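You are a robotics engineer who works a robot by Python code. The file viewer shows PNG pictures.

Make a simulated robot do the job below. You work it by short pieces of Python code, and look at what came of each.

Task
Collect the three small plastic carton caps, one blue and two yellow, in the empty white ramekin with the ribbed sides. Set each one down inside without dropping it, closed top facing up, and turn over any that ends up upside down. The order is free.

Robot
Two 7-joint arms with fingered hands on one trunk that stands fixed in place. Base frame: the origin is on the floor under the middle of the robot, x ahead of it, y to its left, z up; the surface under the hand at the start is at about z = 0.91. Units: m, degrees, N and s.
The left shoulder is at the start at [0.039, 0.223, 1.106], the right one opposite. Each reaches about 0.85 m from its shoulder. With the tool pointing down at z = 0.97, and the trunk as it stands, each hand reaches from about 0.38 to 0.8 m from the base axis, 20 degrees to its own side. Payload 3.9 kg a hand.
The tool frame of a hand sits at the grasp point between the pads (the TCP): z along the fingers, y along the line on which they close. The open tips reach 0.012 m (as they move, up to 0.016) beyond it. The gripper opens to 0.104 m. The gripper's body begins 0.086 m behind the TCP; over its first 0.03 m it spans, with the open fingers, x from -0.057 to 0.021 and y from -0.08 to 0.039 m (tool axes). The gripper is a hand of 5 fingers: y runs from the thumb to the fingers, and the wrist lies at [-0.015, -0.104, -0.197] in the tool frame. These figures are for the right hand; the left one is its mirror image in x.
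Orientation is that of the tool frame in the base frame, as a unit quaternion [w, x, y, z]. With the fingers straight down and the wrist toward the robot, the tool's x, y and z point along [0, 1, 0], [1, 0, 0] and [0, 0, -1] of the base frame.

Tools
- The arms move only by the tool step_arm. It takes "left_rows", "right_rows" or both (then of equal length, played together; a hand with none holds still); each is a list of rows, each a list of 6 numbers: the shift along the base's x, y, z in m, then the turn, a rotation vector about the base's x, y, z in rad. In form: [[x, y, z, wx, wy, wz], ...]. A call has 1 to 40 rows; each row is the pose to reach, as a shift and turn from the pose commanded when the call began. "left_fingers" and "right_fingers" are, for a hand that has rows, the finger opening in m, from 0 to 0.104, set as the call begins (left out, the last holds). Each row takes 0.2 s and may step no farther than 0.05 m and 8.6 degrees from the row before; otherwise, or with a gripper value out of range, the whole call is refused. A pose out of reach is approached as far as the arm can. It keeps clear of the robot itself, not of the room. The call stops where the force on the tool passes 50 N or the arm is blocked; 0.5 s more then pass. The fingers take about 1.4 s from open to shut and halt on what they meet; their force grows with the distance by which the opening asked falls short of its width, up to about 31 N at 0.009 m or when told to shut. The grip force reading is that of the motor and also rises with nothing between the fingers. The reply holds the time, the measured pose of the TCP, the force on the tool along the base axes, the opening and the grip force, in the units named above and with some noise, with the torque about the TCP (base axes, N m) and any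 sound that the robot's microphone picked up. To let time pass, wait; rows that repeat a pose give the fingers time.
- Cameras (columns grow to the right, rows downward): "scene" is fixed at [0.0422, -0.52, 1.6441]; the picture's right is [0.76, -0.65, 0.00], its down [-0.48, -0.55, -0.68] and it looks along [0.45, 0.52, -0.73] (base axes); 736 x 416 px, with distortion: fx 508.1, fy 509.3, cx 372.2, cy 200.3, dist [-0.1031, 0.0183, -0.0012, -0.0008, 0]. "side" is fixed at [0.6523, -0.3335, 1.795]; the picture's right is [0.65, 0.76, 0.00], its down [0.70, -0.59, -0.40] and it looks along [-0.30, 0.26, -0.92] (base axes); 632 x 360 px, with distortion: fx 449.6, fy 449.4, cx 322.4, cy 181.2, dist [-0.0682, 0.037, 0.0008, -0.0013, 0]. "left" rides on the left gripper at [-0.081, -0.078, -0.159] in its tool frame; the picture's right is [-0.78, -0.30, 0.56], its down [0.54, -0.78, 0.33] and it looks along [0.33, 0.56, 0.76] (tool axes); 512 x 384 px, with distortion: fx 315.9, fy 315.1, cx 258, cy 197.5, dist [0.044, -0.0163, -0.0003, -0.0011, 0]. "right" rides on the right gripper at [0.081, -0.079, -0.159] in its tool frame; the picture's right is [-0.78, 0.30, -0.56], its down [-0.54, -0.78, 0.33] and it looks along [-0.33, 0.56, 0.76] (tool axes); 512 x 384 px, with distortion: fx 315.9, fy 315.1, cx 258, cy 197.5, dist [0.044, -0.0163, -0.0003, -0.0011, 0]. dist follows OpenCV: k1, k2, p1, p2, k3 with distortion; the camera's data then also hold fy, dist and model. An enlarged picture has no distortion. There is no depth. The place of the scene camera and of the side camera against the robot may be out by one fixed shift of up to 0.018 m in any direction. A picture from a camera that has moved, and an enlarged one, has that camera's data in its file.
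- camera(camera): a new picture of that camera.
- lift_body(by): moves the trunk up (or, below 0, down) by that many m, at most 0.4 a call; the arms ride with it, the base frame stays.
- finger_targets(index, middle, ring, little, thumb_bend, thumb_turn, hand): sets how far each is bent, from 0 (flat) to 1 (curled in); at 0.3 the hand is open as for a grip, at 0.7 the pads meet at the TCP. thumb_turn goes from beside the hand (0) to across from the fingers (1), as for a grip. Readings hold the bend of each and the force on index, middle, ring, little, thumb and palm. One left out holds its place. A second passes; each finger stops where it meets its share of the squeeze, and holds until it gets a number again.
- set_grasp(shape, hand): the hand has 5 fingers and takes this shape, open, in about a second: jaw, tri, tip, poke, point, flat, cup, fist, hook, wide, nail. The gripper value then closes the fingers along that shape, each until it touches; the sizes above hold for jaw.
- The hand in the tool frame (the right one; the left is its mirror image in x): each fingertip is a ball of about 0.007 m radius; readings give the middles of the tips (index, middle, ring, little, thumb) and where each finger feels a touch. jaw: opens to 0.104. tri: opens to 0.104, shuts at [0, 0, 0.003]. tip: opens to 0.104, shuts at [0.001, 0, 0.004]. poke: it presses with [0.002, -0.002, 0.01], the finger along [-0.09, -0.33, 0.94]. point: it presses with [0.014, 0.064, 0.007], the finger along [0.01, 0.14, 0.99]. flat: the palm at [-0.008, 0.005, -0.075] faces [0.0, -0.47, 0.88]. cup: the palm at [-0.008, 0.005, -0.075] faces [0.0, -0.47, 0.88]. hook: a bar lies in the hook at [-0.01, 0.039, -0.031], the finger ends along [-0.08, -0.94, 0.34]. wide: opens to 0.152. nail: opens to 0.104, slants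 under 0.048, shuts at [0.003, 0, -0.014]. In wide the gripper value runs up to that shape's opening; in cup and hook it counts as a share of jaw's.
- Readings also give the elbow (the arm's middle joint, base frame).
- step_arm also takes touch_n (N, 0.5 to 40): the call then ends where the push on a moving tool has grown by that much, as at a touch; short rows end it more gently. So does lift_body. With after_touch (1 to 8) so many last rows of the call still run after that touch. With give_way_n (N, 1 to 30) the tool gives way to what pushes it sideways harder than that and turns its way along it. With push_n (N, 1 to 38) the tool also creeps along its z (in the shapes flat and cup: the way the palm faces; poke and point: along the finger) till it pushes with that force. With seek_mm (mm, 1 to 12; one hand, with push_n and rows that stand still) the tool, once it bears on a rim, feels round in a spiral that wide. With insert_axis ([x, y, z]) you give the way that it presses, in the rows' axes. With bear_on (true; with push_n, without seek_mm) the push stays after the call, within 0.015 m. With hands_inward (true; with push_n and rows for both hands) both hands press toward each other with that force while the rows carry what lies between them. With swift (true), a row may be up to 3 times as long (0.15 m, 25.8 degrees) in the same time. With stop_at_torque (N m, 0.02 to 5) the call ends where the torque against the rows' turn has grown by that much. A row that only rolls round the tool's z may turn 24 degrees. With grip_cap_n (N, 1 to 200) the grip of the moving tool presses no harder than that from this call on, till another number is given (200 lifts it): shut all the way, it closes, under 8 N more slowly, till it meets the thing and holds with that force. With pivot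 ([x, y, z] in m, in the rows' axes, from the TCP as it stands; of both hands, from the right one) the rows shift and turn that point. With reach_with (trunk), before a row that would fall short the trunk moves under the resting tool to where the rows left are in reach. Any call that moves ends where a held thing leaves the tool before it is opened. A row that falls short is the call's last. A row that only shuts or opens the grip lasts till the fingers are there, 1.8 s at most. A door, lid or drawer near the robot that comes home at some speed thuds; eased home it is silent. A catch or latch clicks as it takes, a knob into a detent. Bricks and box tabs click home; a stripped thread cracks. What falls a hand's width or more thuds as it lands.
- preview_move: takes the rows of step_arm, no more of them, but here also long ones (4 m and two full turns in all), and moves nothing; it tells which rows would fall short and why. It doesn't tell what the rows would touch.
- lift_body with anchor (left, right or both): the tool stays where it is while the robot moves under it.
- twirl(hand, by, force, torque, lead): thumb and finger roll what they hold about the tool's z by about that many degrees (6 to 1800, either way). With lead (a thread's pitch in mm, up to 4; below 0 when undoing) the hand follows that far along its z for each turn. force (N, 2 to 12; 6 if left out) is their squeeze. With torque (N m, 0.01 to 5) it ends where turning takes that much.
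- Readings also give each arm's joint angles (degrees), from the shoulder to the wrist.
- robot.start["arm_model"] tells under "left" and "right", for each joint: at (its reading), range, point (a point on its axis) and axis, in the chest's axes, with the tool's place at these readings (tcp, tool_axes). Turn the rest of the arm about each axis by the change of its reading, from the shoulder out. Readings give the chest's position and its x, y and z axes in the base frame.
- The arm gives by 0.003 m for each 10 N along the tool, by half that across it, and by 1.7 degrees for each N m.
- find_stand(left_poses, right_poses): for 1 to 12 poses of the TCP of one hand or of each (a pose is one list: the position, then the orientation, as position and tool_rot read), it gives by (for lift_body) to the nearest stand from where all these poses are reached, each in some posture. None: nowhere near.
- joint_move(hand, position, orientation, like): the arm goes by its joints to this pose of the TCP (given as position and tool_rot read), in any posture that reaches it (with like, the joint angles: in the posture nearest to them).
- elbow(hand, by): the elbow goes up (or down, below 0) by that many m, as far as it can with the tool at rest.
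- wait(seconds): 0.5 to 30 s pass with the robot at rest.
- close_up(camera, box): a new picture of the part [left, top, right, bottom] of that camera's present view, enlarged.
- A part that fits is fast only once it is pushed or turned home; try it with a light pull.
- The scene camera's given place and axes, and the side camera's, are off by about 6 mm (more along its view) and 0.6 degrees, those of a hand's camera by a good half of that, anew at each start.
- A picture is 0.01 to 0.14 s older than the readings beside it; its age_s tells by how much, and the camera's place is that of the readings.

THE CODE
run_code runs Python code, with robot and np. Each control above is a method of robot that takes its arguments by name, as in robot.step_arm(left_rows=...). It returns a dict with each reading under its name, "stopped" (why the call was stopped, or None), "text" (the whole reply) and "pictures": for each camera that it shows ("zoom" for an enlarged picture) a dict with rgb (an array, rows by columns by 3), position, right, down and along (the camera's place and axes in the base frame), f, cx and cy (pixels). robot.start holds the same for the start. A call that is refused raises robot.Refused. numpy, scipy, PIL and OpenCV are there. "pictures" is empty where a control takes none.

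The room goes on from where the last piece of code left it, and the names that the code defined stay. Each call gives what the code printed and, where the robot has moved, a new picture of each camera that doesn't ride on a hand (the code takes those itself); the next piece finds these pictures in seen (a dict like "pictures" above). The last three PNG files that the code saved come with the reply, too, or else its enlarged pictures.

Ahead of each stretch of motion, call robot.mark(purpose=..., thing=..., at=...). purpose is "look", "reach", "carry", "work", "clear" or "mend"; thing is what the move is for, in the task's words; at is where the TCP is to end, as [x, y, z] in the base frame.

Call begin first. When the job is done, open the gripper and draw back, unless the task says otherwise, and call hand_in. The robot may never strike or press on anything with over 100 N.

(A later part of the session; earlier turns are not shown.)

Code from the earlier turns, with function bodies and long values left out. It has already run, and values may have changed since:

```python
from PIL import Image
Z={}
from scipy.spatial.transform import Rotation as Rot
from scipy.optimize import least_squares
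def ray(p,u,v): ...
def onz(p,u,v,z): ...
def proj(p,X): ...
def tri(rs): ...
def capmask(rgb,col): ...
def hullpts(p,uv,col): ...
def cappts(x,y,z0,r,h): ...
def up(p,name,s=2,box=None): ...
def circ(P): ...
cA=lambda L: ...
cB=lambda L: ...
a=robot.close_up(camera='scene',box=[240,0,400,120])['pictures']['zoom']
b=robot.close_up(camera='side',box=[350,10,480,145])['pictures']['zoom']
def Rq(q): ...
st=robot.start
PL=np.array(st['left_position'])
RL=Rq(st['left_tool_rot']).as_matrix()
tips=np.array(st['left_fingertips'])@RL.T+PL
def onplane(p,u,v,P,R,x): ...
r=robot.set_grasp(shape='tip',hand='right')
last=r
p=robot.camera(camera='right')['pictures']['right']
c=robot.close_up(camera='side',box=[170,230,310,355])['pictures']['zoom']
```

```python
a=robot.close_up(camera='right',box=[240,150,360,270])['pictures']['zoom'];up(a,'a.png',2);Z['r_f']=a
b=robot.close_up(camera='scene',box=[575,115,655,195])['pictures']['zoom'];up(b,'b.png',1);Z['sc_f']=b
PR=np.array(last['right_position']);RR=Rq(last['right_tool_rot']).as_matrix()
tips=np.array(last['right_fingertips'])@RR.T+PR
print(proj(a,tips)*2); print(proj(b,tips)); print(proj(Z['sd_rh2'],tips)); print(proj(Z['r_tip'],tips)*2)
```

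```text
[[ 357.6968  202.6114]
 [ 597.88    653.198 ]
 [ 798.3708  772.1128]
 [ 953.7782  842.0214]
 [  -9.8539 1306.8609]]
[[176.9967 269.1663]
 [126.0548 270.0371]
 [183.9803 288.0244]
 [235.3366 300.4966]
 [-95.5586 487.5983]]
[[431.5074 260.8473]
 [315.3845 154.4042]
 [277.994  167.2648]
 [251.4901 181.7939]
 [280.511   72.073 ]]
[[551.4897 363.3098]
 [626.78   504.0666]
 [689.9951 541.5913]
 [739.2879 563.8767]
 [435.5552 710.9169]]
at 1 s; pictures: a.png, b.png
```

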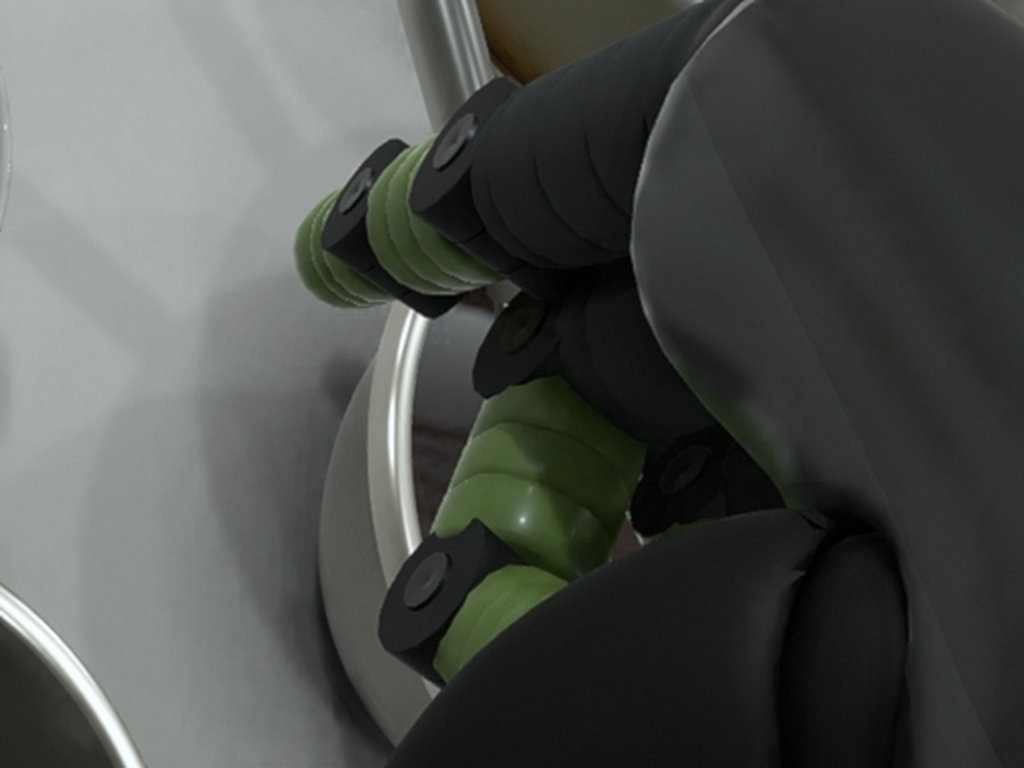

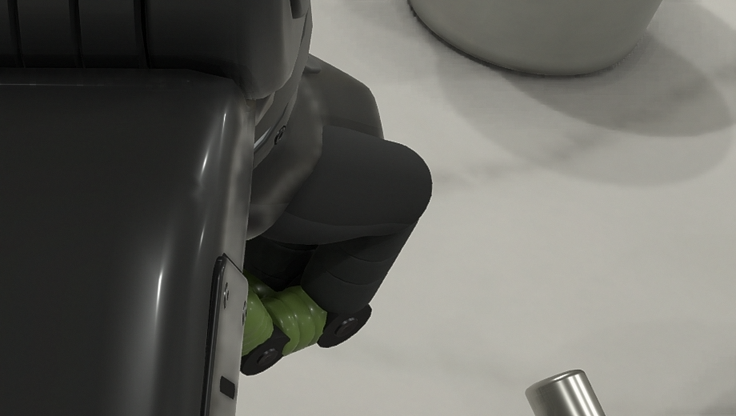

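```python
for n,uv,x in [('ix tip',(352,250),0.0014),('ix dip',(356,188),0.012),('ix pip',(455,140),0.016),('m pip',(520,322),-0.001),('m dip',(425,580),-0.002),('r pip',(685,467),-0.02)]:
    print(n,onplane(Z['r_f'],uv[0]/2,(uv[1]-45)/2,PR,RR,x))
for n,uv,x in [('l pip',(344,327),-0.054),('l dip',(263,358),-0.049)]:
    print(n,onplane(Z['sc_f'],uv[0]+12,uv[1]-14,PR,RR,x))
R0=np.array([[0,1,0],[1,0,0],[0,0,-1.]]).T
def ori(yaw,lean=0,pitch=0):
    # lean>0: hand body leans to tool +x (index side); pitch>0: body leans to tool +y
    return Rot.from_euler('z',yaw,degrees=True)*Rot.from_matrix(R0)*Rot.from_euler('x',pitch,degrees=True)*Rot.from_euler('y',-lean,degrees=True)
print(ori(0,25).apply([0,0,-1]),ori(0,0,10).apply([0,0,-1]))
cmdP=np.array(robot.start['right_position']);cmdR=ori(0)
def rowto(P,R): return [*(np.array(P)-cmdP),*(R*cmdR.inv()).as_rotvec()]
RAM=np.array([0.353,-0.298])
for lean in [0,25]:
  for yaw in [-60,-30,0,30,60,90,120]:
    pv=robot.preview_move(right_rows=[rowto([0.618,-0.159,0.97],ori(yaw,lean)),rowto([0.618,-0.159,0.924],ori(yaw,lean)),rowto([0.618,-0.159,1.0],ori(yaw,lean)),rowto([*RAM,1.0],ori(yaw,lean)),rowto([*RAM,0.928],ori(yaw,lean))])
    print(lean,yaw,pv['text'])
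```

```text
ix tip [0.0014 0.0581 0.0043]
ix dip [ 0.012   0.05   -0.0135]
ix pip [ 0.016   0.0397 -0.0379]
m pip [-0.001   0.0342 -0.0297]
m dip [-0.002   0.0075 -0.0249]
r pip [-0.02    0.028  -0.0341]
l pip [-0.054   0.0178 -0.0473]
l dip [-0.049  -0.0102 -0.0517]
[0.     0.4226 0.9063] [0.1736 0.     0.9848]
0 -60 every row is in reach
right fingertips at the last pose, as now bent (base frame): [[0.382, -0.347, 0.927], [0.342, -0.298, 0.972], [0.326, -0.302, 0.98], [0.315, -0.307, 0.986], [0.322, -0.246, 0.928]]
0 -30 right hand would fall short: row 5 (row 5: joint 4 at its end (1 is at the shoulder); short by 0.061 m and 0.0 degrees; the last pose is in reach with the trunk moved by 0.05 m; with reach_with the robot looks for a place from which the rows are in reach)
right fingertips at the last pose, as now bent (base frame): [[0.402, -0.325, 0.927], [0.344, -0.303, 0.972], [0.332, -0.314, 0.98], [0.325, -0.324, 0.986], [0.301, -0.267, 0.928]]
0 0 right hand would fall short: row 5 (row 5: joint 4 at its end (1 is at the shoulder); short by 0.035 m and 0.0 degrees; the last pose is in reach with the trunk moved by 0.05 m; with reach_with the robot looks for a place from which the rows are in reach)
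right fingertips at the last pose, as now bent (base frame): [[0.41, -0.296, 0.927], [0.348, -0.306, 0.972], [0.344, -0.322, 0.98], [0.343, -0.334, 0.986], [0.293, -0.297, 0.928]]
0 30 every row is in reach
right fingertips at the last pose, as now bent (base frame): [[0.402, -0.267, 0.927], [0.353, -0.307, 0.972], [0.357, -0.322, 0.98], [0.362, -0.333, 0.986], [0.301, -0.326, 0.928]]
0 60 right hand would fall short: row 1, 2, 3, 4, 5 (row 1: joint 7 at its end (1 is at the shoulder); short by 0.147 m and 30.0 degrees; another posture of the arm reaches the last pose; with reach_with the robot looks for a place from which the rows are in reach)
right fingertips at the last pose, as now bent (base frame): [[0.38, -0.246, 0.927], [0.358, -0.305, 0.972], [0.369, -0.316, 0.98], [0.379, -0.323, 0.986], [0.322, -0.348, 0.928]]
0 90 right hand would fall short: row 1, 2, 3, 4, 5 (row 1: joint 7 at its end (1 is at the shoulder); short by 0.21 m and 62.0 degrees; another posture of the arm reaches the last pose; with reach_with the robot looks for a place from which the rows are in reach)
right fingertips at the last pose, as now bent (base frame): [[0.351, -0.239, 0.927], [0.361, -0.301, 0.972], [0.377, -0.305, 0.98], [0.389, -0.306, 0.986], [0.352, -0.356, 0.928]]
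0 120 right hand would fall short: row 1, 2, 3, 4, 5 (row 1: joint 7 at its end (1 is at the shoulder); short by 0.237 m and 94.0 degrees; another posture of the arm reaches the last pose; with reach_with the robot looks for a place from which the rows are in reach)
right fingertips at the last pose, as now bent (base frame): [[0.322, -0.247, 0.927], [0.362, -0.296, 0.972], [0.377, -0.291, 0.98], [0.388, -0.286, 0.986], [0.381, -0.348, 0.928]]
25 -60 every row is in reach
right fingertips at the last pose, as now bent (base frame): [[0.38, -0.347, 0.927], [0.358, -0.289, 0.971], [0.346, -0.291, 0.986], [0.339, -0.294, 0.996], [0.322, -0.246, 0.928]]
25 -30 every row is in reach
right fingertips at the last pose, as now bent (base frame): [[0.402, -0.326, 0.927], [0.353, -0.286, 0.971], [0.344, -0.294, 0.986], [0.339, -0.301, 0.996], [0.3, -0.268, 0.928]]
25 0 right hand would fall short: row 4, 5 (row 4: joint 4 at its end (1 is at the shoulder); short by 0.012 m and 0.0 degrees; the last pose is in reach with the trunk moved by 0.1 m; with reach_with the robot looks for a place from which the rows are in reach)
right fingertips at the last pose, as now bent (base frame): [[0.41, -0.297, 0.926], [0.348, -0.287, 0.971], [0.344, -0.298, 0.986], [0.343, -0.307, 0.996], [0.293, -0.298, 0.928]]
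25 30 right hand would fall short: row 4, 5 (row 4: joint 4 at its end (1 is at the shoulder); short by 0.027 m and 0.0 degrees; the last pose is in reach with the trunk moved by 0.1 m; with reach_with the robot looks for a place from which the rows are in reach)
right fingertips at the last pose, as now bent (base frame): [[0.402, -0.268, 0.926], [0.343, -0.29, 0.971], [0.346, -0.302, 0.986], [0.349, -0.31, 0.996], [0.301, -0.327, 0.928]]
25 60 right hand would fall short: row 1, 2, 3, 4, 5 (row 1: joint 7 at its end (1 is at the shoulder); short by 0.109 m and 23.0 degrees; another posture of the arm reaches the last pose; with reach_with the robot looks for a place from which the rows are in reach)
right fingertips at the last pose, as now bent (base frame): [[0.381, -0.247, 0.926], [0.341, -0.295, 0.971], [0.349, -0.305, 0.986], [0.356, -0.31, 0.996], [0.323, -0.348, 0.928]]
25 90 right hand would fall short: row 1, 2, 3, 4, 5 (row 1: joint 7 at its end (1 is at the shoulder); short by 0.201 m and 62.0 degrees; another posture of the arm reaches the last pose; with reach_with the robot looks for a place from which the rows are in reach)
right fingertips at the last pose, as now bent (base frame): [[0.352, -0.239, 0.926], [0.342, -0.301, 0.971], [0.353, -0.305, 0.986], [0.362, -0.306, 0.996], [0.353, -0.356, 0.928]]
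25 120 right hand would fall short: row 1, 2, 3, 4, 5 (row 1: joint 7 at its end (1 is at the shoulder); short by 0.233 m and 93.0 degrees; another posture of the arm reaches the last pose; with reach_with the robot looks for a place from which the rows are in reach)
right fingertips at the last pose, as now bent (base frame): [[0.323, -0.246, 0.927], [0.345, -0.305, 0.971], [0.357, -0.303, 0.986], [0.365, -0.3, 0.996], [0.382, -0.348, 0.928]]
at 1 s; pictures: scene, side
```

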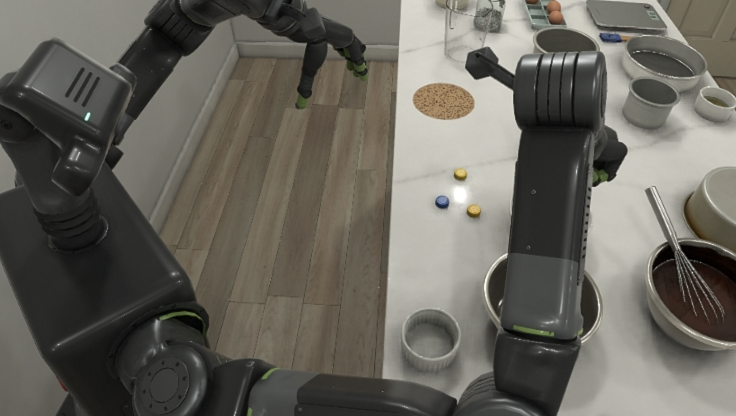

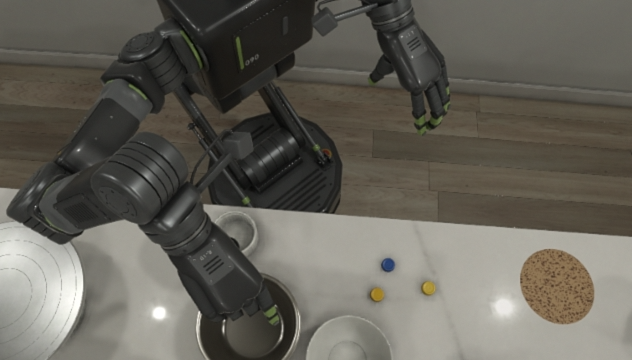

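```python
AM=robot.start['arm_model']['right']
at=np.array(AM['at']);JP=np.array(AM['point']);JA=np.array(AM['axis']);JA/=np.linalg.norm(JA,axis=1)[:,None];rng=np.array(AM['range'])
T0=np.array(AM['tcp']);TA=np.array(AM['tool_axes']).T
def fk(q,C,CA):
    R=np.eye(3);t=np.zeros(3);P=[]
    for i in range(7):
        P.append(R@JP[i]+t)
        Ri=Rot.from_rotvec(JA[i]*np.radians(q[i]-at[i])).as_matrix()
        t=R@(JP[i]-Ri@JP[i])+t;R=R@Ri
    return C+CA@(R@T0+t),CA@R@TA,np.array(P)@CA.T+C
C0=np.array(last['chest position']);CA0=np.array(last['chest axes']).T
print(fk(np.array(last['right_joint angles']),C0,CA0))
def ik(P,R,q0,C,CA,w=0.0003):
    def f(q):
        p,r,_=fk(q,C,CA)
        return np.r_[(p-P)*10,Rot.from_matrix(r@R.as_matrix().T).as_rotvec()*2,(q-q0)*w]
    s=least_squares(f,np.clip(q0,rng[:,0]+3.1,rng[:,1]-3.1),bounds=(rng[:,0]+3,rng[:,1]-3))
    return s.x,np.linalg.norm(s.fun[:6])
def wq(R): q=R.as_quat(); return [q[3],q[0],q[1],q[2]]
for dz in [0,0.12]:
  C=C0+[0,0,dz]
  for yaw,lean in [(-100,20),(-80,20),(-60,20),(-40,-15),(-20,-15),(0,-15),(20,20),(40,20),(60,20)]:
    q,e=ik(np.array([*RAM,0.93]),ori(yaw,lean),at,C,CA0)
    print(dz,yaw,lean,q.round(0),round(e,3),'elbow',fk(q,C,CA0)[2][3].round(2),'wrist',fk(q,C,CA0)[2][5].round(2))
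print(robot.find_stand(right_poses=[[*RAM,z,*wq(ori(y,l))] for y,l in [(-80,20),(-20,-15),(40,20)] for z in [0.93,1.0]])['text'])
```

```text
(array([ 0.5091, -0.3331,  1.1956]), array([[ 0.    ,  1.    , -0.0002],
       [ 1.    ,  0.    , -0.    ],
       [-0.    , -0.0002, -1.    ]]), array([[ 0.0392, -0.153 ,  1.1067],
       [ 0.0392, -0.2225,  1.1067],
       [ 0.0928, -0.3026,  1.1259],
       [ 0.2285, -0.4792,  1.184 ],
       [ 0.292 , -0.4485,  1.2532],
       [ 0.4047, -0.3481,  1.3929],
       [ 0.4378, -0.3481,  1.349 ]]))
0 -100 20 [ 125.   45. -125.  112.  -73.  112.  -28.] 0.0 elbow [ 0.26 -0.44  1.22] wrist [ 0.42 -0.2   1.12]
0 -80 20 [ 125.   45. -122.  120.  -84.  112.  -40.] 0.001 elbow [ 0.26 -0.44  1.21] wrist [ 0.39 -0.19  1.12]
0 -60 20 [ 123.   48. -119.  128.  -95.  112.  -53.] 0.001 elbow [ 0.25 -0.46  1.2 ] wrist [ 0.35 -0.18  1.12]
0 -40 -15 [  93.   82.  -81.  141. -117.   88.  -78.] 0.34 elbow [ 0.1  -0.54  1.11] wrist [ 0.28 -0.3   1.13]
0 -20 -15 [  97.   93.  -87.  141. -113.   68. -104.] 0.211 elbow [ 0.04 -0.55  1.11] wrist [ 0.26 -0.34  1.12]
0 0 -15 [  99.   99.  -90.  140. -105.   56. -128.] 0.0 elbow [ 0.01 -0.55  1.11] wrist [ 0.25 -0.36  1.12]
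0 20 20 [  95.   82.  -82.  141. -116.   77. -146.] 0.292 elbow [ 0.1  -0.54  1.11] wrist [ 0.28 -0.3   1.13]
0 40 20 [  87.   90.  -76.  141. -109.   62. -169.] 0.19 elbow [ 0.06 -0.55  1.11] wrist [ 0.26 -0.33  1.13]
0 60 20 [ 149.   78. -144.  141. -111.   54. -169.] 0.561 elbow [ 0.1  -0.54  1.16] wrist [ 0.28 -0.3   1.12]
0.12 -100 20 [  96.   47. -110.  109.  -91.  112.  -24.] 0.001 elbow [ 0.28 -0.45  1.22] wrist [ 0.42 -0.2   1.12]
0.12 -80 20 [  97.   47. -112.  117. -102.  112.  -36.] 0.001 elbow [ 0.28 -0.45  1.22] wrist [ 0.39 -0.19  1.12]
0.12 -60 20 [  95.   49. -111.  125. -116.  112.  -49.] 0.001 elbow [ 0.27 -0.46  1.22] wrist [ 0.35 -0.18  1.12]
0.12 -40 -15 [  70.   81.  -92.  141. -153.   76.  -62.] 0.177 elbow [ 0.1  -0.54  1.19] wrist [ 0.25 -0.29  1.12]
0.12 -20 -15 [  77.   90. -101.  141. -153.   54.  -82.] 0.037 elbow [ 0.06 -0.55  1.22] wrist [ 0.24 -0.33  1.12]
0.12 0 -15 [  83.   94. -105.  136. -137.   37. -113.] 0.001 elbow [ 0.03 -0.55  1.22] wrist [ 0.25 -0.36  1.12]
0.12 20 20 [  75.   81.  -96.  141. -153.   65. -130.] 0.142 elbow [ 0.11 -0.54  1.2 ] wrist [ 0.25 -0.29  1.12]
0.12 40 20 [  78.   89. -100.  141. -149.   45. -152.] 0.009 elbow [ 0.06 -0.55  1.22] wrist [ 0.24 -0.32  1.12]
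0.12 60 20 [ -13.  104.  -16.  135. -138.   19. -169.] 0.002 elbow [ 0.08 -0.54  1.29] wrist [ 0.25 -0.36  1.12]
by: 0.1
at 1 s; pictures: scene, side
```

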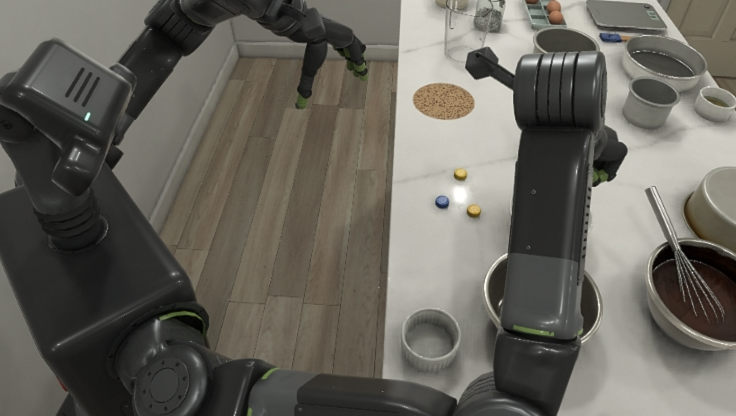

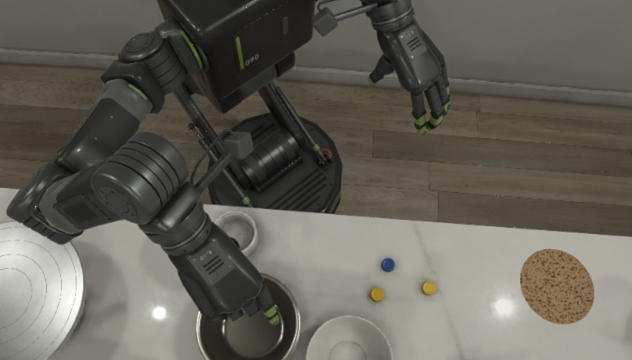

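```python
c=robot.close_up(camera='side',box=[225,280,295,335])['pictures']['zoom'];Z['sd_rh3']=c
from PIL import ImageDraw
def overlay(p,name,P3,s=2,gain=1.0,col='red',rad=3):
    im=Image.fromarray(np.clip(p['rgb'].astype(float)*gain,0,255).astype(np.uint8));im=im.resize((im.width*s,im.height*s),Image.LANCZOS);d=ImageDraw.Draw(im)
    if len(P3):
      for u,v in (proj(p,P3)+.5)*s-.5: d.ellipse([u-rad,v-rad,u+rad,v+rad],fill=col)
    im.save(name)
J=np.array([[0.0014,0.0579,0.0031],[0.004,0.050,-0.0135],[0.007,0.042,-0.037],[-0.010,0.0342,-0.0297],[-0.029,0.028,-0.034],[-0.046,0.018,-0.047]])
overlay(c,'a.png',J@RR.T+PR,2,1.8)
print(proj(c,J@RR.T+PR)*2, c['f']*2/0.59/1000,'px/mm')
```

```text
[[894.3117 544.996 ]
 [851.1338 446.1565]
 [801.4924 329.3824]
 [620.98   393.9305]
 [417.368  469.981 ]
 [183.9692 491.2152]] 9.708474576271186 px/mm
at 1 s; pictures: a.png
```

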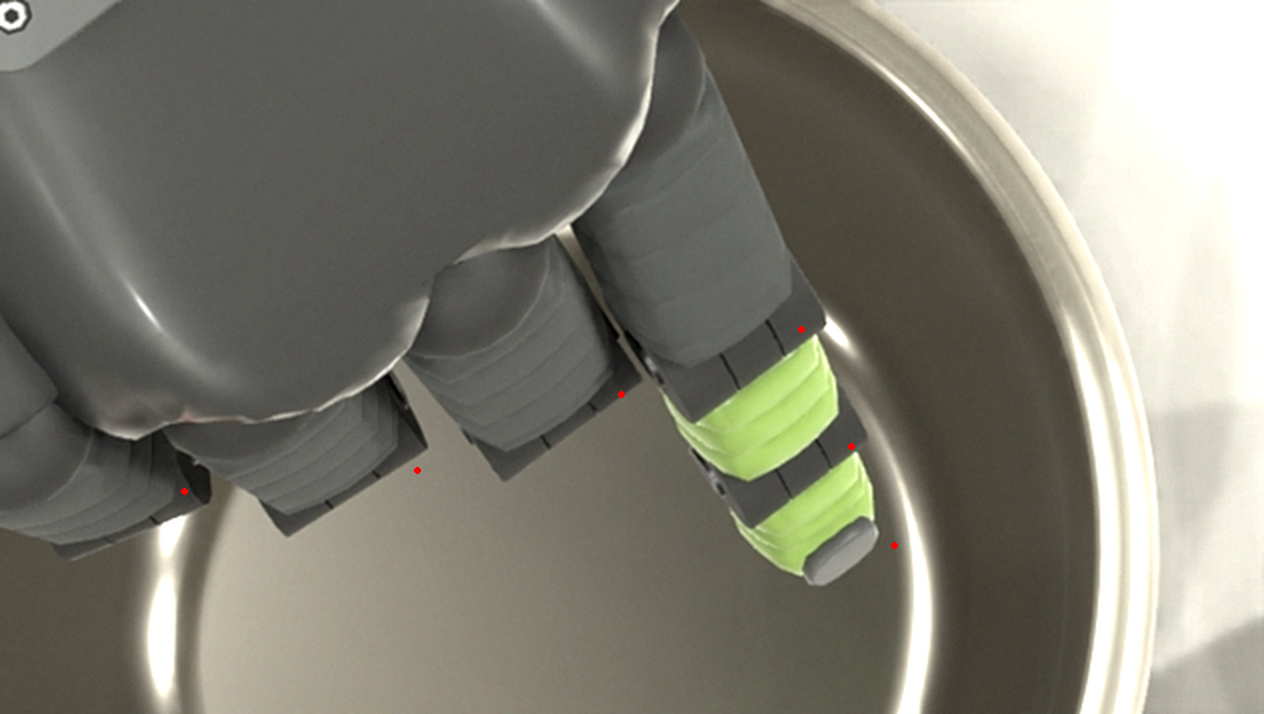

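```python
def show(r,keys=('clock','stopped','right_position','right_tool_rot','right_ft_force','right_ft_torque','right_finger_gap','right_grip_force','right_shape','right_bend','right_finger forces','right_fingertips','right_joint angles','right_elbow','chest position')):
    for k in keys:
        if k in r: print(k,r[k])
    for k in r:
        if k not in keys and not k.startswith('left') and k not in('text','pictures','chest axes','trunk travel left (down, up)'): print('*',k,r[k])
r=robot.finger_targets(index=0.54,thumb_bend=0.54,middle=1.0,ring=1.0,little=1.0,hand='right');last=r
show(r)
PR=np.array(last['right_position']);RR=Rq(last['right_tool_rot']).as_matrix()
tips=np.array(last['right_fingertips'])@RR.T+PR
a=robot.close_up(camera='right',box=[220,180,370,320])['pictures']['zoom'];Z['r_f2']=a;overlay(a,'a.png',tips,2,1.5)
b=robot.close_up(camera='scene',box=[575,115,655,195])['pictures']['zoom'];Z['sc_f2']=b;overlay(b,'b.png',tips,1,1.5)
c=robot.close_up(camera='side',box=[215,270,295,335])['pictures']['zoom'];Z['sd_rh4']=c;overlay(c,'c.png',tips,2,1.8)
F2=dict(P=PR,R=RR,tips=np.array(last['right_fingertips']))
```

```text
clock 2.6
stopped None
right_position [0.5092, -0.3358, 1.1939]
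right_tool_rot [-0.001, 0.707, 0.707, 0.0]
right_ft_force [1.4, 0.1, 1.3]
right_ft_torque [0.01, -0.02, -0.01]
right_finger_gap 0.0608
right_grip_force 0.0
right_shape fingers
right_bend [0.37, 1.0, 1.0, 1.0, 0.49, 0.98]
right_finger forces [0.0, 0.1, 0.0, 0.0, 0.1, 0.1]
right_fingertips [[0.0071, 0.0456, 0.0069], [-0.0105, -0.0066, -0.0578], [-0.0251, -0.0087, -0.0628], [-0.0358, -0.011, -0.0675], [0.0053, -0.0285, 0.0034]]
right_joint angles [115.6, 54.5, -62.9, 88.1, -100.5, 102.5, -149.8]
right_elbow [0.2279, -0.478, 1.1839]
chest position [0.0011, -0.0009, 1.1101]
* right_mean force [-0.04, -0.11, 0.09]
at 3 s; pictures: scene, side, a.png, b.png, c.png
```

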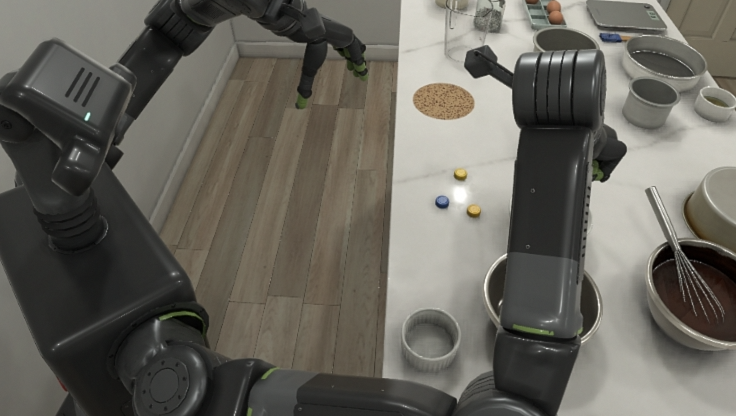

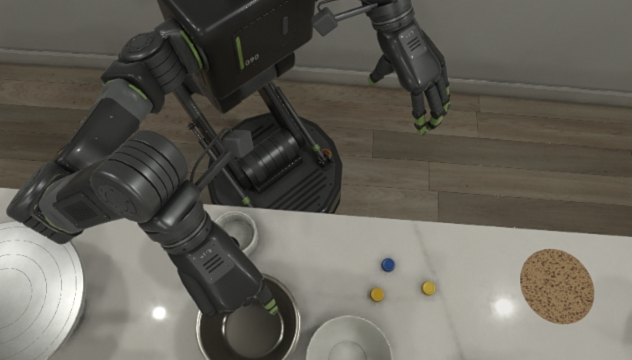

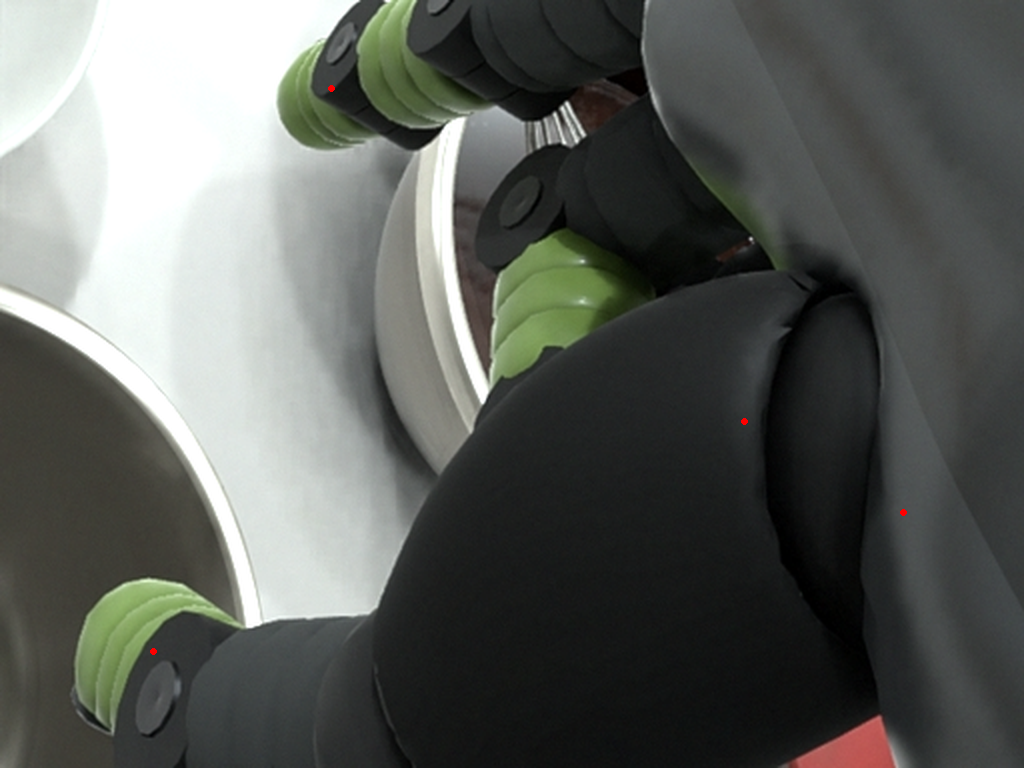

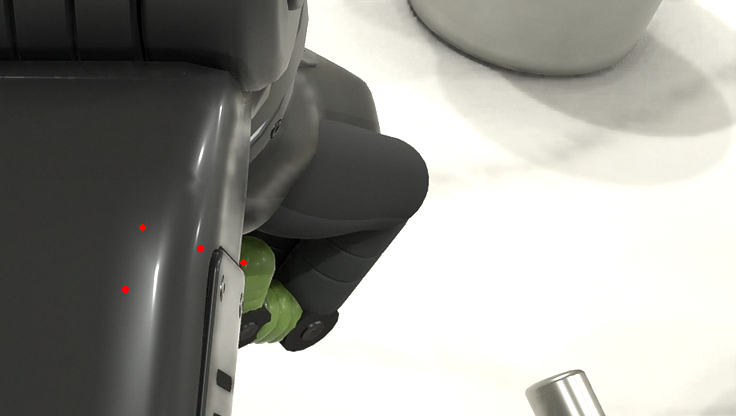

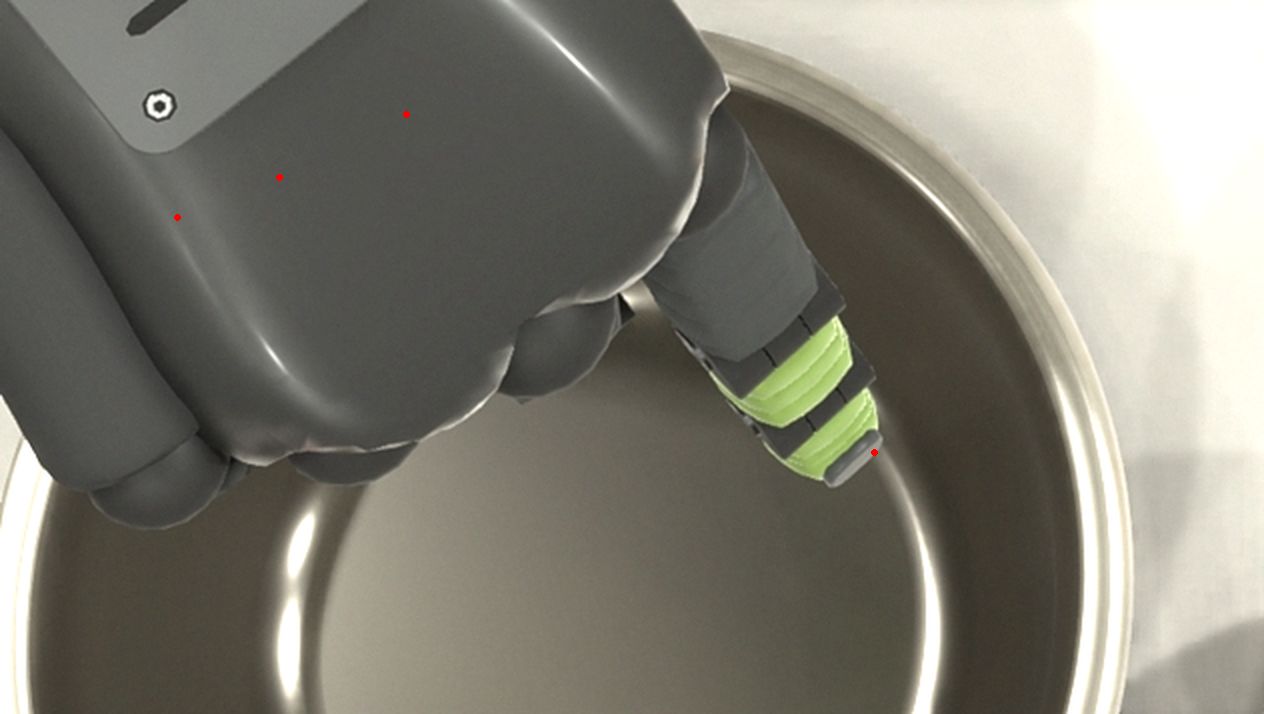

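```python
print(last['text'])
r=robot.camera(camera='right'); print(r['text']); print(r.keys())
up(r['pictures']['right'],'a.png',2)
for n,uv,x in [('ix tip',(328,95),0.0071),('m pip',(520,202),-0.001),('th ip',(158,697),0.016),('ix dip',(342,42),0.016),('ix pip',(441,0),0.019)]:
    print(n,onplane(Z['r_f2'],uv[0]/2,(uv[1])/2,PR,RR,x))
```

```text
clock: 2.6
left_position: [0.4362, 0.0217, 1.1888]
left_tool_rot: [-0.002, 0.707, 0.707, 0.001]
left_ft_force: [-0.5, 0.4, 1.1]
left_mean force: [-0.1, -0.16, -0.01]
left_ft_torque: [0.0, -0.02, 0.02]
left_finger_gap: 0.1039
left_grip_force: 0.0
left_shape: jaw
left_bend: [0.3, 0.3, 0.3, 0.3, 0.3, 0.97]
left_finger forces: [0.0, 0.0, 0.0, 0.0, 0.0, 0.0]
left_fingertips: [[-0.006, 0.0582, 0.0027], [0.0107, 0.0592, 0.0045], [0.0281, 0.06, 0.0], [0.0429, 0.0564, -0.0181], [-0.0005, -0.059, 0.0026]]
left_joint angles: [118.3, 16.8, -62.6, 97.6, 78.3, -114.3, 74.9]
left_elbow: [0.3297, 0.301, 1.2372]
right_position: [0.5092, -0.3358, 1.1939]
right_tool_rot: [-0.001, 0.707, 0.707, 0.0]
right_ft_force: [1.4, 0.1, 1.3]
right_mean force: [-0.04, -0.11, 0.09]
right_ft_torque: [0.01, -0.02, -0.01]
right_finger_gap: 0.0608
right_grip_force: 0.0
right_shape: fingers
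right_bend: [0.37, 1.0, 1.0, 1.0, 0.49, 0.98]
right_finger forces: [0.0, 0.1, 0.0, 0.0, 0.1, 0.1]
right_fingertips: [[0.0071, 0.0456, 0.0069], [-0.0105, -0.0066, -0.0578], [-0.0251, -0.0087, -0.0628], [-0.0358, -0.011, -0.0675], [0.0053, -0.0285, 0.0034]]
right_joint angles: [115.6, 54.5, -62.9, 88.1, -100.5, 102.5, -149.8]
right_elbow: [0.2279, -0.478, 1.1839]
trunk travel left (down, up): [-0.225, 0.166]
chest position: [0.0011, -0.0009, 1.1101]
chest axes: [[0.9948, 0.0001, -0.1016], [0.0, 1.0, 0.0014], [0.1016, -0.0014, 0.9948]]
taken
dict_keys(['stopped', 'text', 'taken', 'pictures'])
ix tip [0.0071 0.0446 0.0071]
m pip [-0.001   0.0201 -0.0298]
th ip [ 0.016  -0.0398 -0.0232]
ix dip [ 0.016   0.0385 -0.0111]
ix pip [ 0.019   0.0298 -0.0369]
at 3 s; pictures: a.png
```

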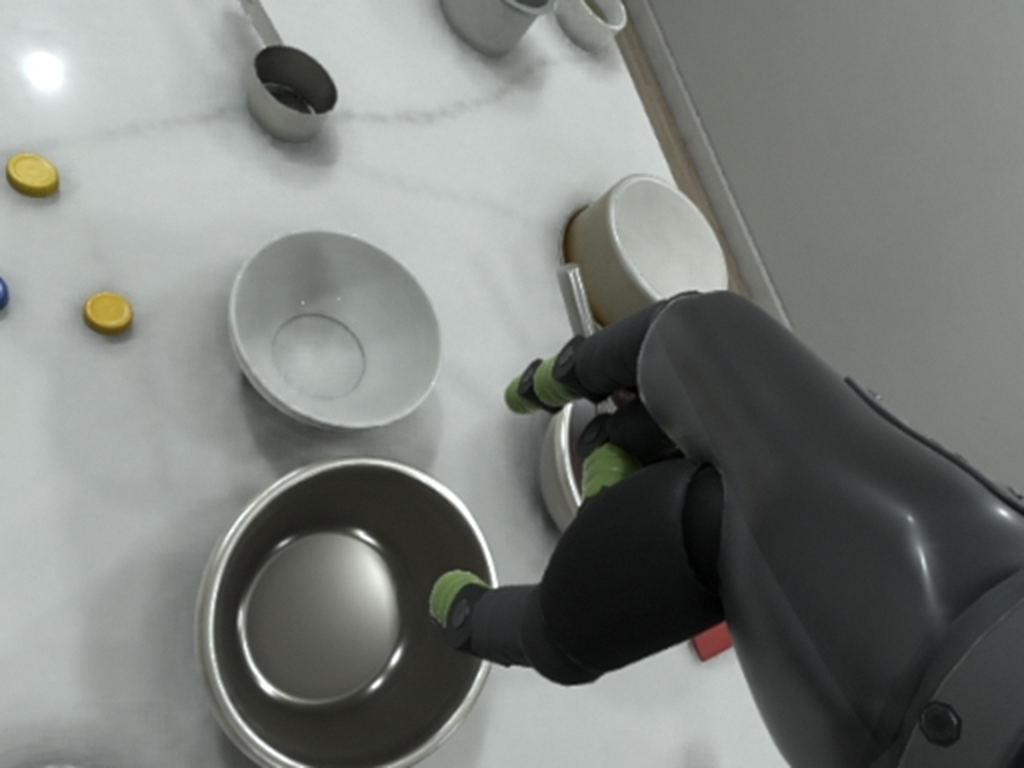

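```python
RAM=np.array([0.354,-0.295])
ram=[[*RAM,z,*wq(ori(y,l))] for y,l in [(-75,18),(-20,-10),(42,18),(42,-10),(-75,-10)] for z in [0.93]]
caps=[[0.619,-0.156,0.926,*wq(ori(0,18))],[0.676,-0.072,0.926,*wq(ori(10,-10))],[0.591,-0.10,0.926,*wq(ori(10,0))]]
print(robot.find_stand(right_poses=ram+caps)['text'])
for pz in ram: print(robot.find_stand(right_poses=[pz])['text'])
print(robot.find_stand(right_poses=[[*RAM,1.0,*wq(ori(y,l))] for y,l in [(-75,18),(-20,18),(0,18),(20,18),(42,18),(-20,-10),(-40,-10),(0,0),(-20,0)]]+caps)['text'])
```

```text
by: -0.2
by: 0.0
by: 0.1
by: -0.1
by: 0.0
by: 0.0
by: -0.1
at 3 s; pictures: scene, side
```

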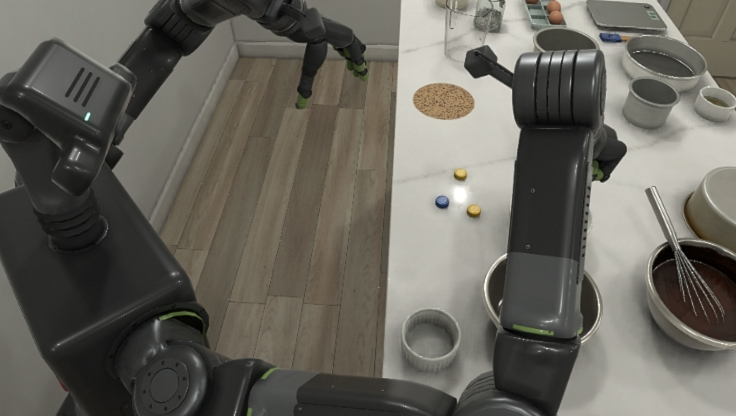

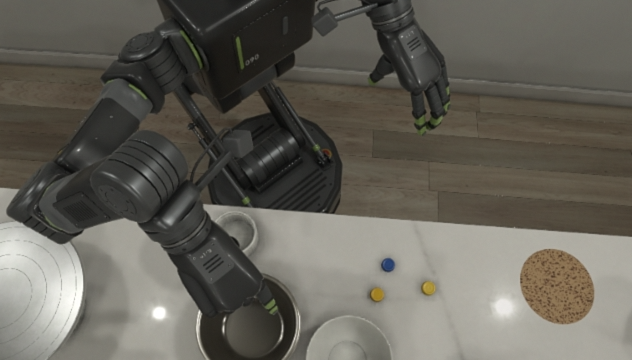

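```python
def pvw(poses):
    pv=robot.preview_move(right_rows=[rowto(P,R) for P,R in poses]); return pv['text'].split('\nright fingertips')[0]
Y1=np.array([0.619,-0.157]);Y2=np.array([0.676,-0.073]);BL=np.array([0.591,-0.101])
def seq(cap,gy,py,lean,pitch=-3):
    return [([*cap,0.98],ori(gy,lean,pitch)),([*cap,0.925],ori(gy,lean,pitch)),([*cap,0.99],ori(gy,lean,pitch)),([0.47,-0.21,1.01],ori((gy+2*py)/3,lean,pitch)),([*RAM,0.99],ori(py,lean,pitch)),([*RAM,0.93],ori(py,lean,pitch)),([*RAM,1.0],ori(py,lean,pitch))]
s1=seq(Y1,-30,-70,18);print(1,pvw(s1))
for py in [-70,-80,-90]:
  for l in [0,-8]:
    s2=seq(Y2,-25,py,l);print(2,py,l,pvw(s1+[([0.5,-0.18,1.01],ori(-45,8))]+s2))
s2=seq(Y2,-25,-80,-5)
for py in [25,35,42]:
  for l in [0,-8,-15]:
    s3=seq(BL,15,py,l);print(3,py,l,pvw(s2+[([0.5,-0.18,1.01],ori(-25,-5))]+s3))
C0=np.array(last['chest position'])
for P,R in [([*Y1,0.925],ori(-30,18)),([*RAM,0.93],ori(-70,18)),([*Y2,0.925],ori(-25,-5)),([*RAM,0.93],ori(-80,-5)),([*BL,0.925],ori(15,-8)),([*RAM,0.93],ori(35,-8))]:
    q,e=ik(np.array(P),R,at,C0,CA0);print(q.round(0),round(e,3),'elbow',fk(q,C0,CA0)[2][3].round(2),'wrist',fk(q,C0,CA0)[2][5].round(2))
```

```text
1 every row is in reach
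2 -70 0 every row is in reach
2 -70 -8 every row is in reach
2 -80 0 every row is in reach
2 -80 -8 every row is in reach
2 -90 0 every row is in reach
2 -90 -8 every row is in reach
3 25 0 every row is in reach
3 25 -8 every row is in reach
3 25 -15 every row is in reach
3 35 0 right hand would fall short: row 14 (row 14: joint 7 at its end (1 is at the shoulder); short by 0.008 m and 0.0 degrees; another posture of the arm reaches the last pose; with reach_with the robot looks for a place from which the rows are in reach)
3 35 -8 right hand would fall short: row 13, 14, 15 (row 13: joint 7 at its end (1 is at the shoulder); short by 0.019 m and 1.0 degrees; another posture of the arm reaches the last pose; with reach_with the robot looks for a place from which the rows are in reach)
3 35 -15 right hand would fall short: row 13, 14, 15 (row 13: joint 7 at its end (1 is at the shoulder); short by 0.041 m and 2.0 degrees; another posture of the arm reaches the last pose; with reach_with the robot looks for a place from which the rows are in reach)
3 42 0 right hand would fall short: row 13, 14, 15 (row 13: joint 7 at its end (1 is at the shoulder); short by 0.046 m and 3.0 degrees; another posture of the arm reaches the last pose; with reach_with the robot looks for a place from which the rows are in reach)
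3 42 -8 right hand would fall short: row 13, 14, 15 (row 13: joint 7 at its end (1 is at the shoulder); short by 0.068 m and 4.0 degrees; another posture of the arm reaches the last pose; with reach_with the robot looks for a place from which the rows are in reach)
3 42 -15 right hand would fall short: row 13, 14, 15 (row 13: joint 7 at its end (1 is at the shoulder); short by 0.033 m and 2.0 degrees; another posture of the arm reaches the last pose; with reach_with the robot looks for a place from which the rows are in reach)
[  95.   17.  -87.   71. -132.  103. -108.] 0.0 elbow [ 0.36 -0.3   1.1 ] wrist [ 0.55 -0.06  1.12]
[ 123.   47. -119.  125.  -90.  112.  -45.] 0.001 elbow [ 0.25 -0.45  1.21] wrist [ 0.36 -0.18  1.12]
[  91.   13.  -79.   65. -133.   83. -103.] 0.0 elbow [ 0.36 -0.28  1.09] wrist [ 0.57 -0.06  1.12]
[ 119.   56. -112.  137. -101.  112.  -22.] 0.001 elbow [ 0.22 -0.48  1.18] wrist [ 0.3  -0.2   1.13]
[  85.   36.  -72.   92. -117.   69. -136.] 0.0 elbow [ 0.31 -0.4   1.06] wrist [ 0.5  -0.17  1.12]
[ 157.   95. -144.  133.  -88.   61. -169.] 0.159 elbow [ 0.05 -0.55  1.09] wrist [ 0.29 -0.37  1.13]
at 3 s; pictures: scene, side
```

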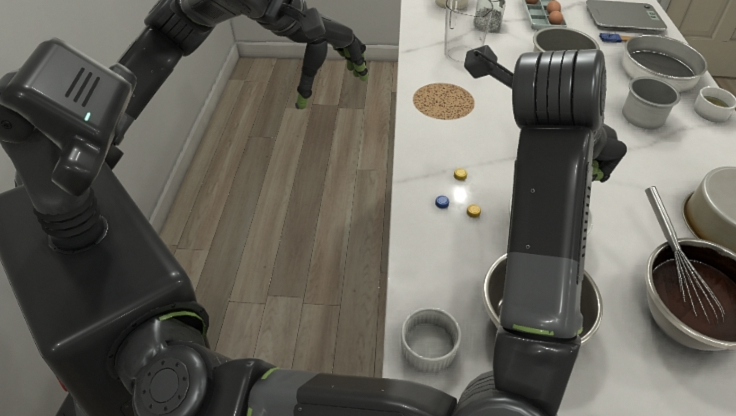

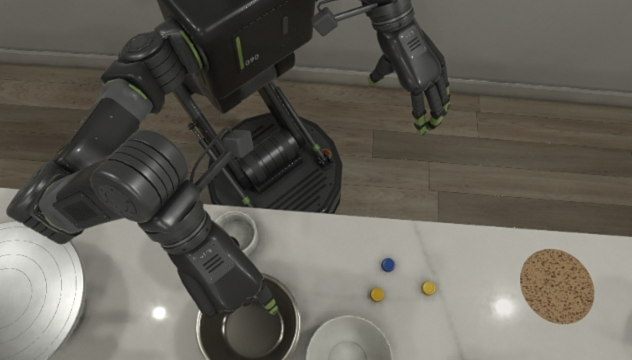

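```python
from scipy.spatial.transform import Slerp
from scipy.interpolate import CubicSpline, PchipInterpolator
def pose(r): return np.array(r['right_position']),Rq(r['right_tool_rot'])
def path_rows(P0,R0_,way,v=0.035,w=6.5,nmin=3):
    # way: list of (P,R); smooth path through them with eased ends
    Ps=np.array([P0]+[np.array(p,float) for p,_ in way]);Rs=Rot.concatenate([R0_]+[r for _,r in way])
    d=np.maximum(np.linalg.norm(np.diff(Ps,axis=0),axis=1)/v,np.degrees((Rs[1:]*Rs[:-1].inv()).magnitude())/w)+1e-6
    s=np.r_[0,np.cumsum(d)];fp=PchipInterpolator(s,Ps);fr=Slerp(s,Rs)
    n=max(nmin,int(np.ceil(s[-1]))+2)
    while True:
        wt=np.minimum(1,np.minimum(np.arange(n)+0.7,n-np.arange(n)-0.4)/2.0);t=np.clip(np.cumsum(wt)/wt.sum(),0,1)*s[-1]
        P=fp(t);R=fr(t)
        st=np.linalg.norm(np.diff(np.vstack([P0,P]),axis=0),axis=1);Ra=Rot.concatenate([R0_,R]);an=np.degrees((Ra[1:]*Ra[:-1].inv()).magnitude())
        if st.max()<0.047 and an.max()<8.2: break
        n+=1
    return [[*map(float,P[i]-P0),*map(float,(R[i]*R0_.inv()).as_rotvec())] for i in range(n)]
def go(way,v=0.035,w=6.5,nmin=3,check=True,**kw):
    global last
    P0,R0_=pose(last)
    rows=path_rows(P0,R0_,way,v,w,nmin)
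    if check:
        t=robot.preview_move(right_rows=rows)['text']
        if not t.startswith('every row'): print('NOT MOVED:',t); return None
    last=robot.step_arm(right_rows=rows,**kw)
    P,R=pose(last)
    print('rows',len(rows),'stopped',last['stopped'],'pos',P,'err mm',((P-way[-1][0])*1000).round(1),'deg',np.degrees((R*way[-1][1].inv()).as_rotvec()).round(1))
    return last
def tipsW(r=None):
    r=r or last;P,R=pose(r);return R.apply(np.array(r['right_fingertips']))+P
def mid(r=None):
    t=np.array((r or last)['right_fingertips']);return (t[0]+t[4])/2
last=robot.finger_targets(index=0.55,hand='right');show(last)
```

```text
clock 3.8
stopped None
right_position [0.5092, -0.3359, 1.1939]
right_tool_rot [-0.001, 0.707, 0.707, 0.0]
right_ft_force [-0.1, 1.3, -0.2]
right_ft_torque [-0.03, 0.01, -0.03]
right_finger_gap 0.0439
right_grip_force 0.0
right_shape fingers
right_bend [0.52, 1.0, 1.0, 1.0, 0.52, 0.98]
right_finger forces [0.0, 0.0, 0.0, 0.0, 0.0, 0.0]
right_fingertips [[0.006, 0.0304, 0.0048], [-0.0105, -0.0066, -0.0578], [-0.0251, -0.0087, -0.0628], [-0.0358, -0.011, -0.0675], [0.0053, -0.0285, 0.0034]]
right_joint angles [115.6, 54.5, -62.9, 88.1, -100.5, 102.5, -149.9]
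right_elbow [0.2279, -0.478, 1.1839]
chest position [0.0011, -0.001, 1.1101]
* right_mean force [-0.02, 0.03, 0.26]
at 4 s; pictures: scene, side
```

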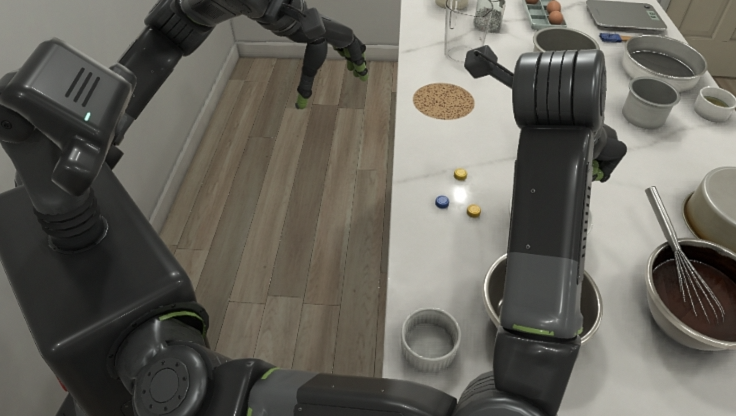

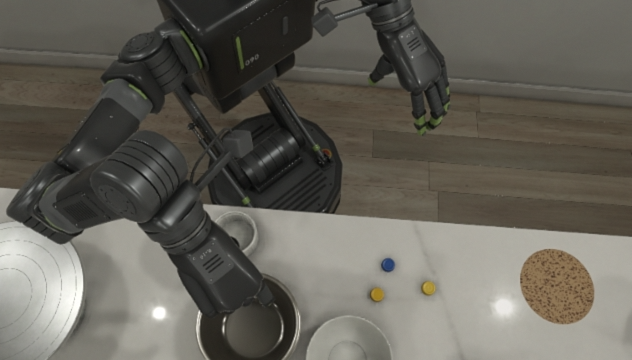

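```python
Z['r_f3']=robot.close_up(camera='right',box=[200,175,380,345])['pictures']['zoom'];F3=last
Z['sd_rh5']=robot.close_up(camera='side',box=[215,270,295,335])['pictures']['zoom']
overlay(Z['r_f3'],'a.png',tipsW(),2,1.5);overlay(Z['sd_rh5'],'b.png',tipsW(),2,1.8)
Rg=ori(-25,18,0)
tgt=np.array([*Y1,0.965])-Rg.apply(mid())
go([(np.array([0.585,-0.205,1.07]),ori(-17,12)),(tgt,Rg)],v=0.04,grip_cap_n=5)
show(last);H1=last
Z['r_h1']=robot.camera(camera='right')['pictures']['right'];overlay(Z['r_h1'],'c.png',tipsW(),2)
```

```text
rows 10 stopped None pos [ 0.6167 -0.1599  0.9715] err mm [0.3 0.4 0.9] deg [ 0.  -0.  -0.1]
clock 7.0
stopped None
right_position [0.6167, -0.1599, 0.9715]
right_tool_rot [0.084, 0.834, 0.53, -0.132]
right_ft_force [0.5, 0.6, 0.4]
right_ft_torque [-0.02, 0.01, 0.03]
right_finger_gap 0.0415
right_grip_force 0.0
right_shape fingers
right_bend [0.54, 1.0, 1.0, 1.0, 0.54, 0.98]
right_finger forces [0.0, 0.0, 0.0, 0.1, 0.0, 0.0]
right_fingertips [[0.0067, 0.0271, 0.0057], [-0.0105, -0.0066, -0.0578], [-0.0251, -0.0087, -0.0628], [-0.0358, -0.011, -0.0675], [0.0053, -0.0285, 0.0034]]
right_joint angles [100.6, 18.7, -86.8, 74.1, -127.5, 102.8, -112.2]
right_elbow [0.3539, -0.3069, 1.1339]
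chest position [0.0014, -0.0004, 1.1097]
* right joints allow a turn about the tool's z of [60.0, -50.0]
at 7 s; pictures: scene, side, a.png, b.png, c.png
```

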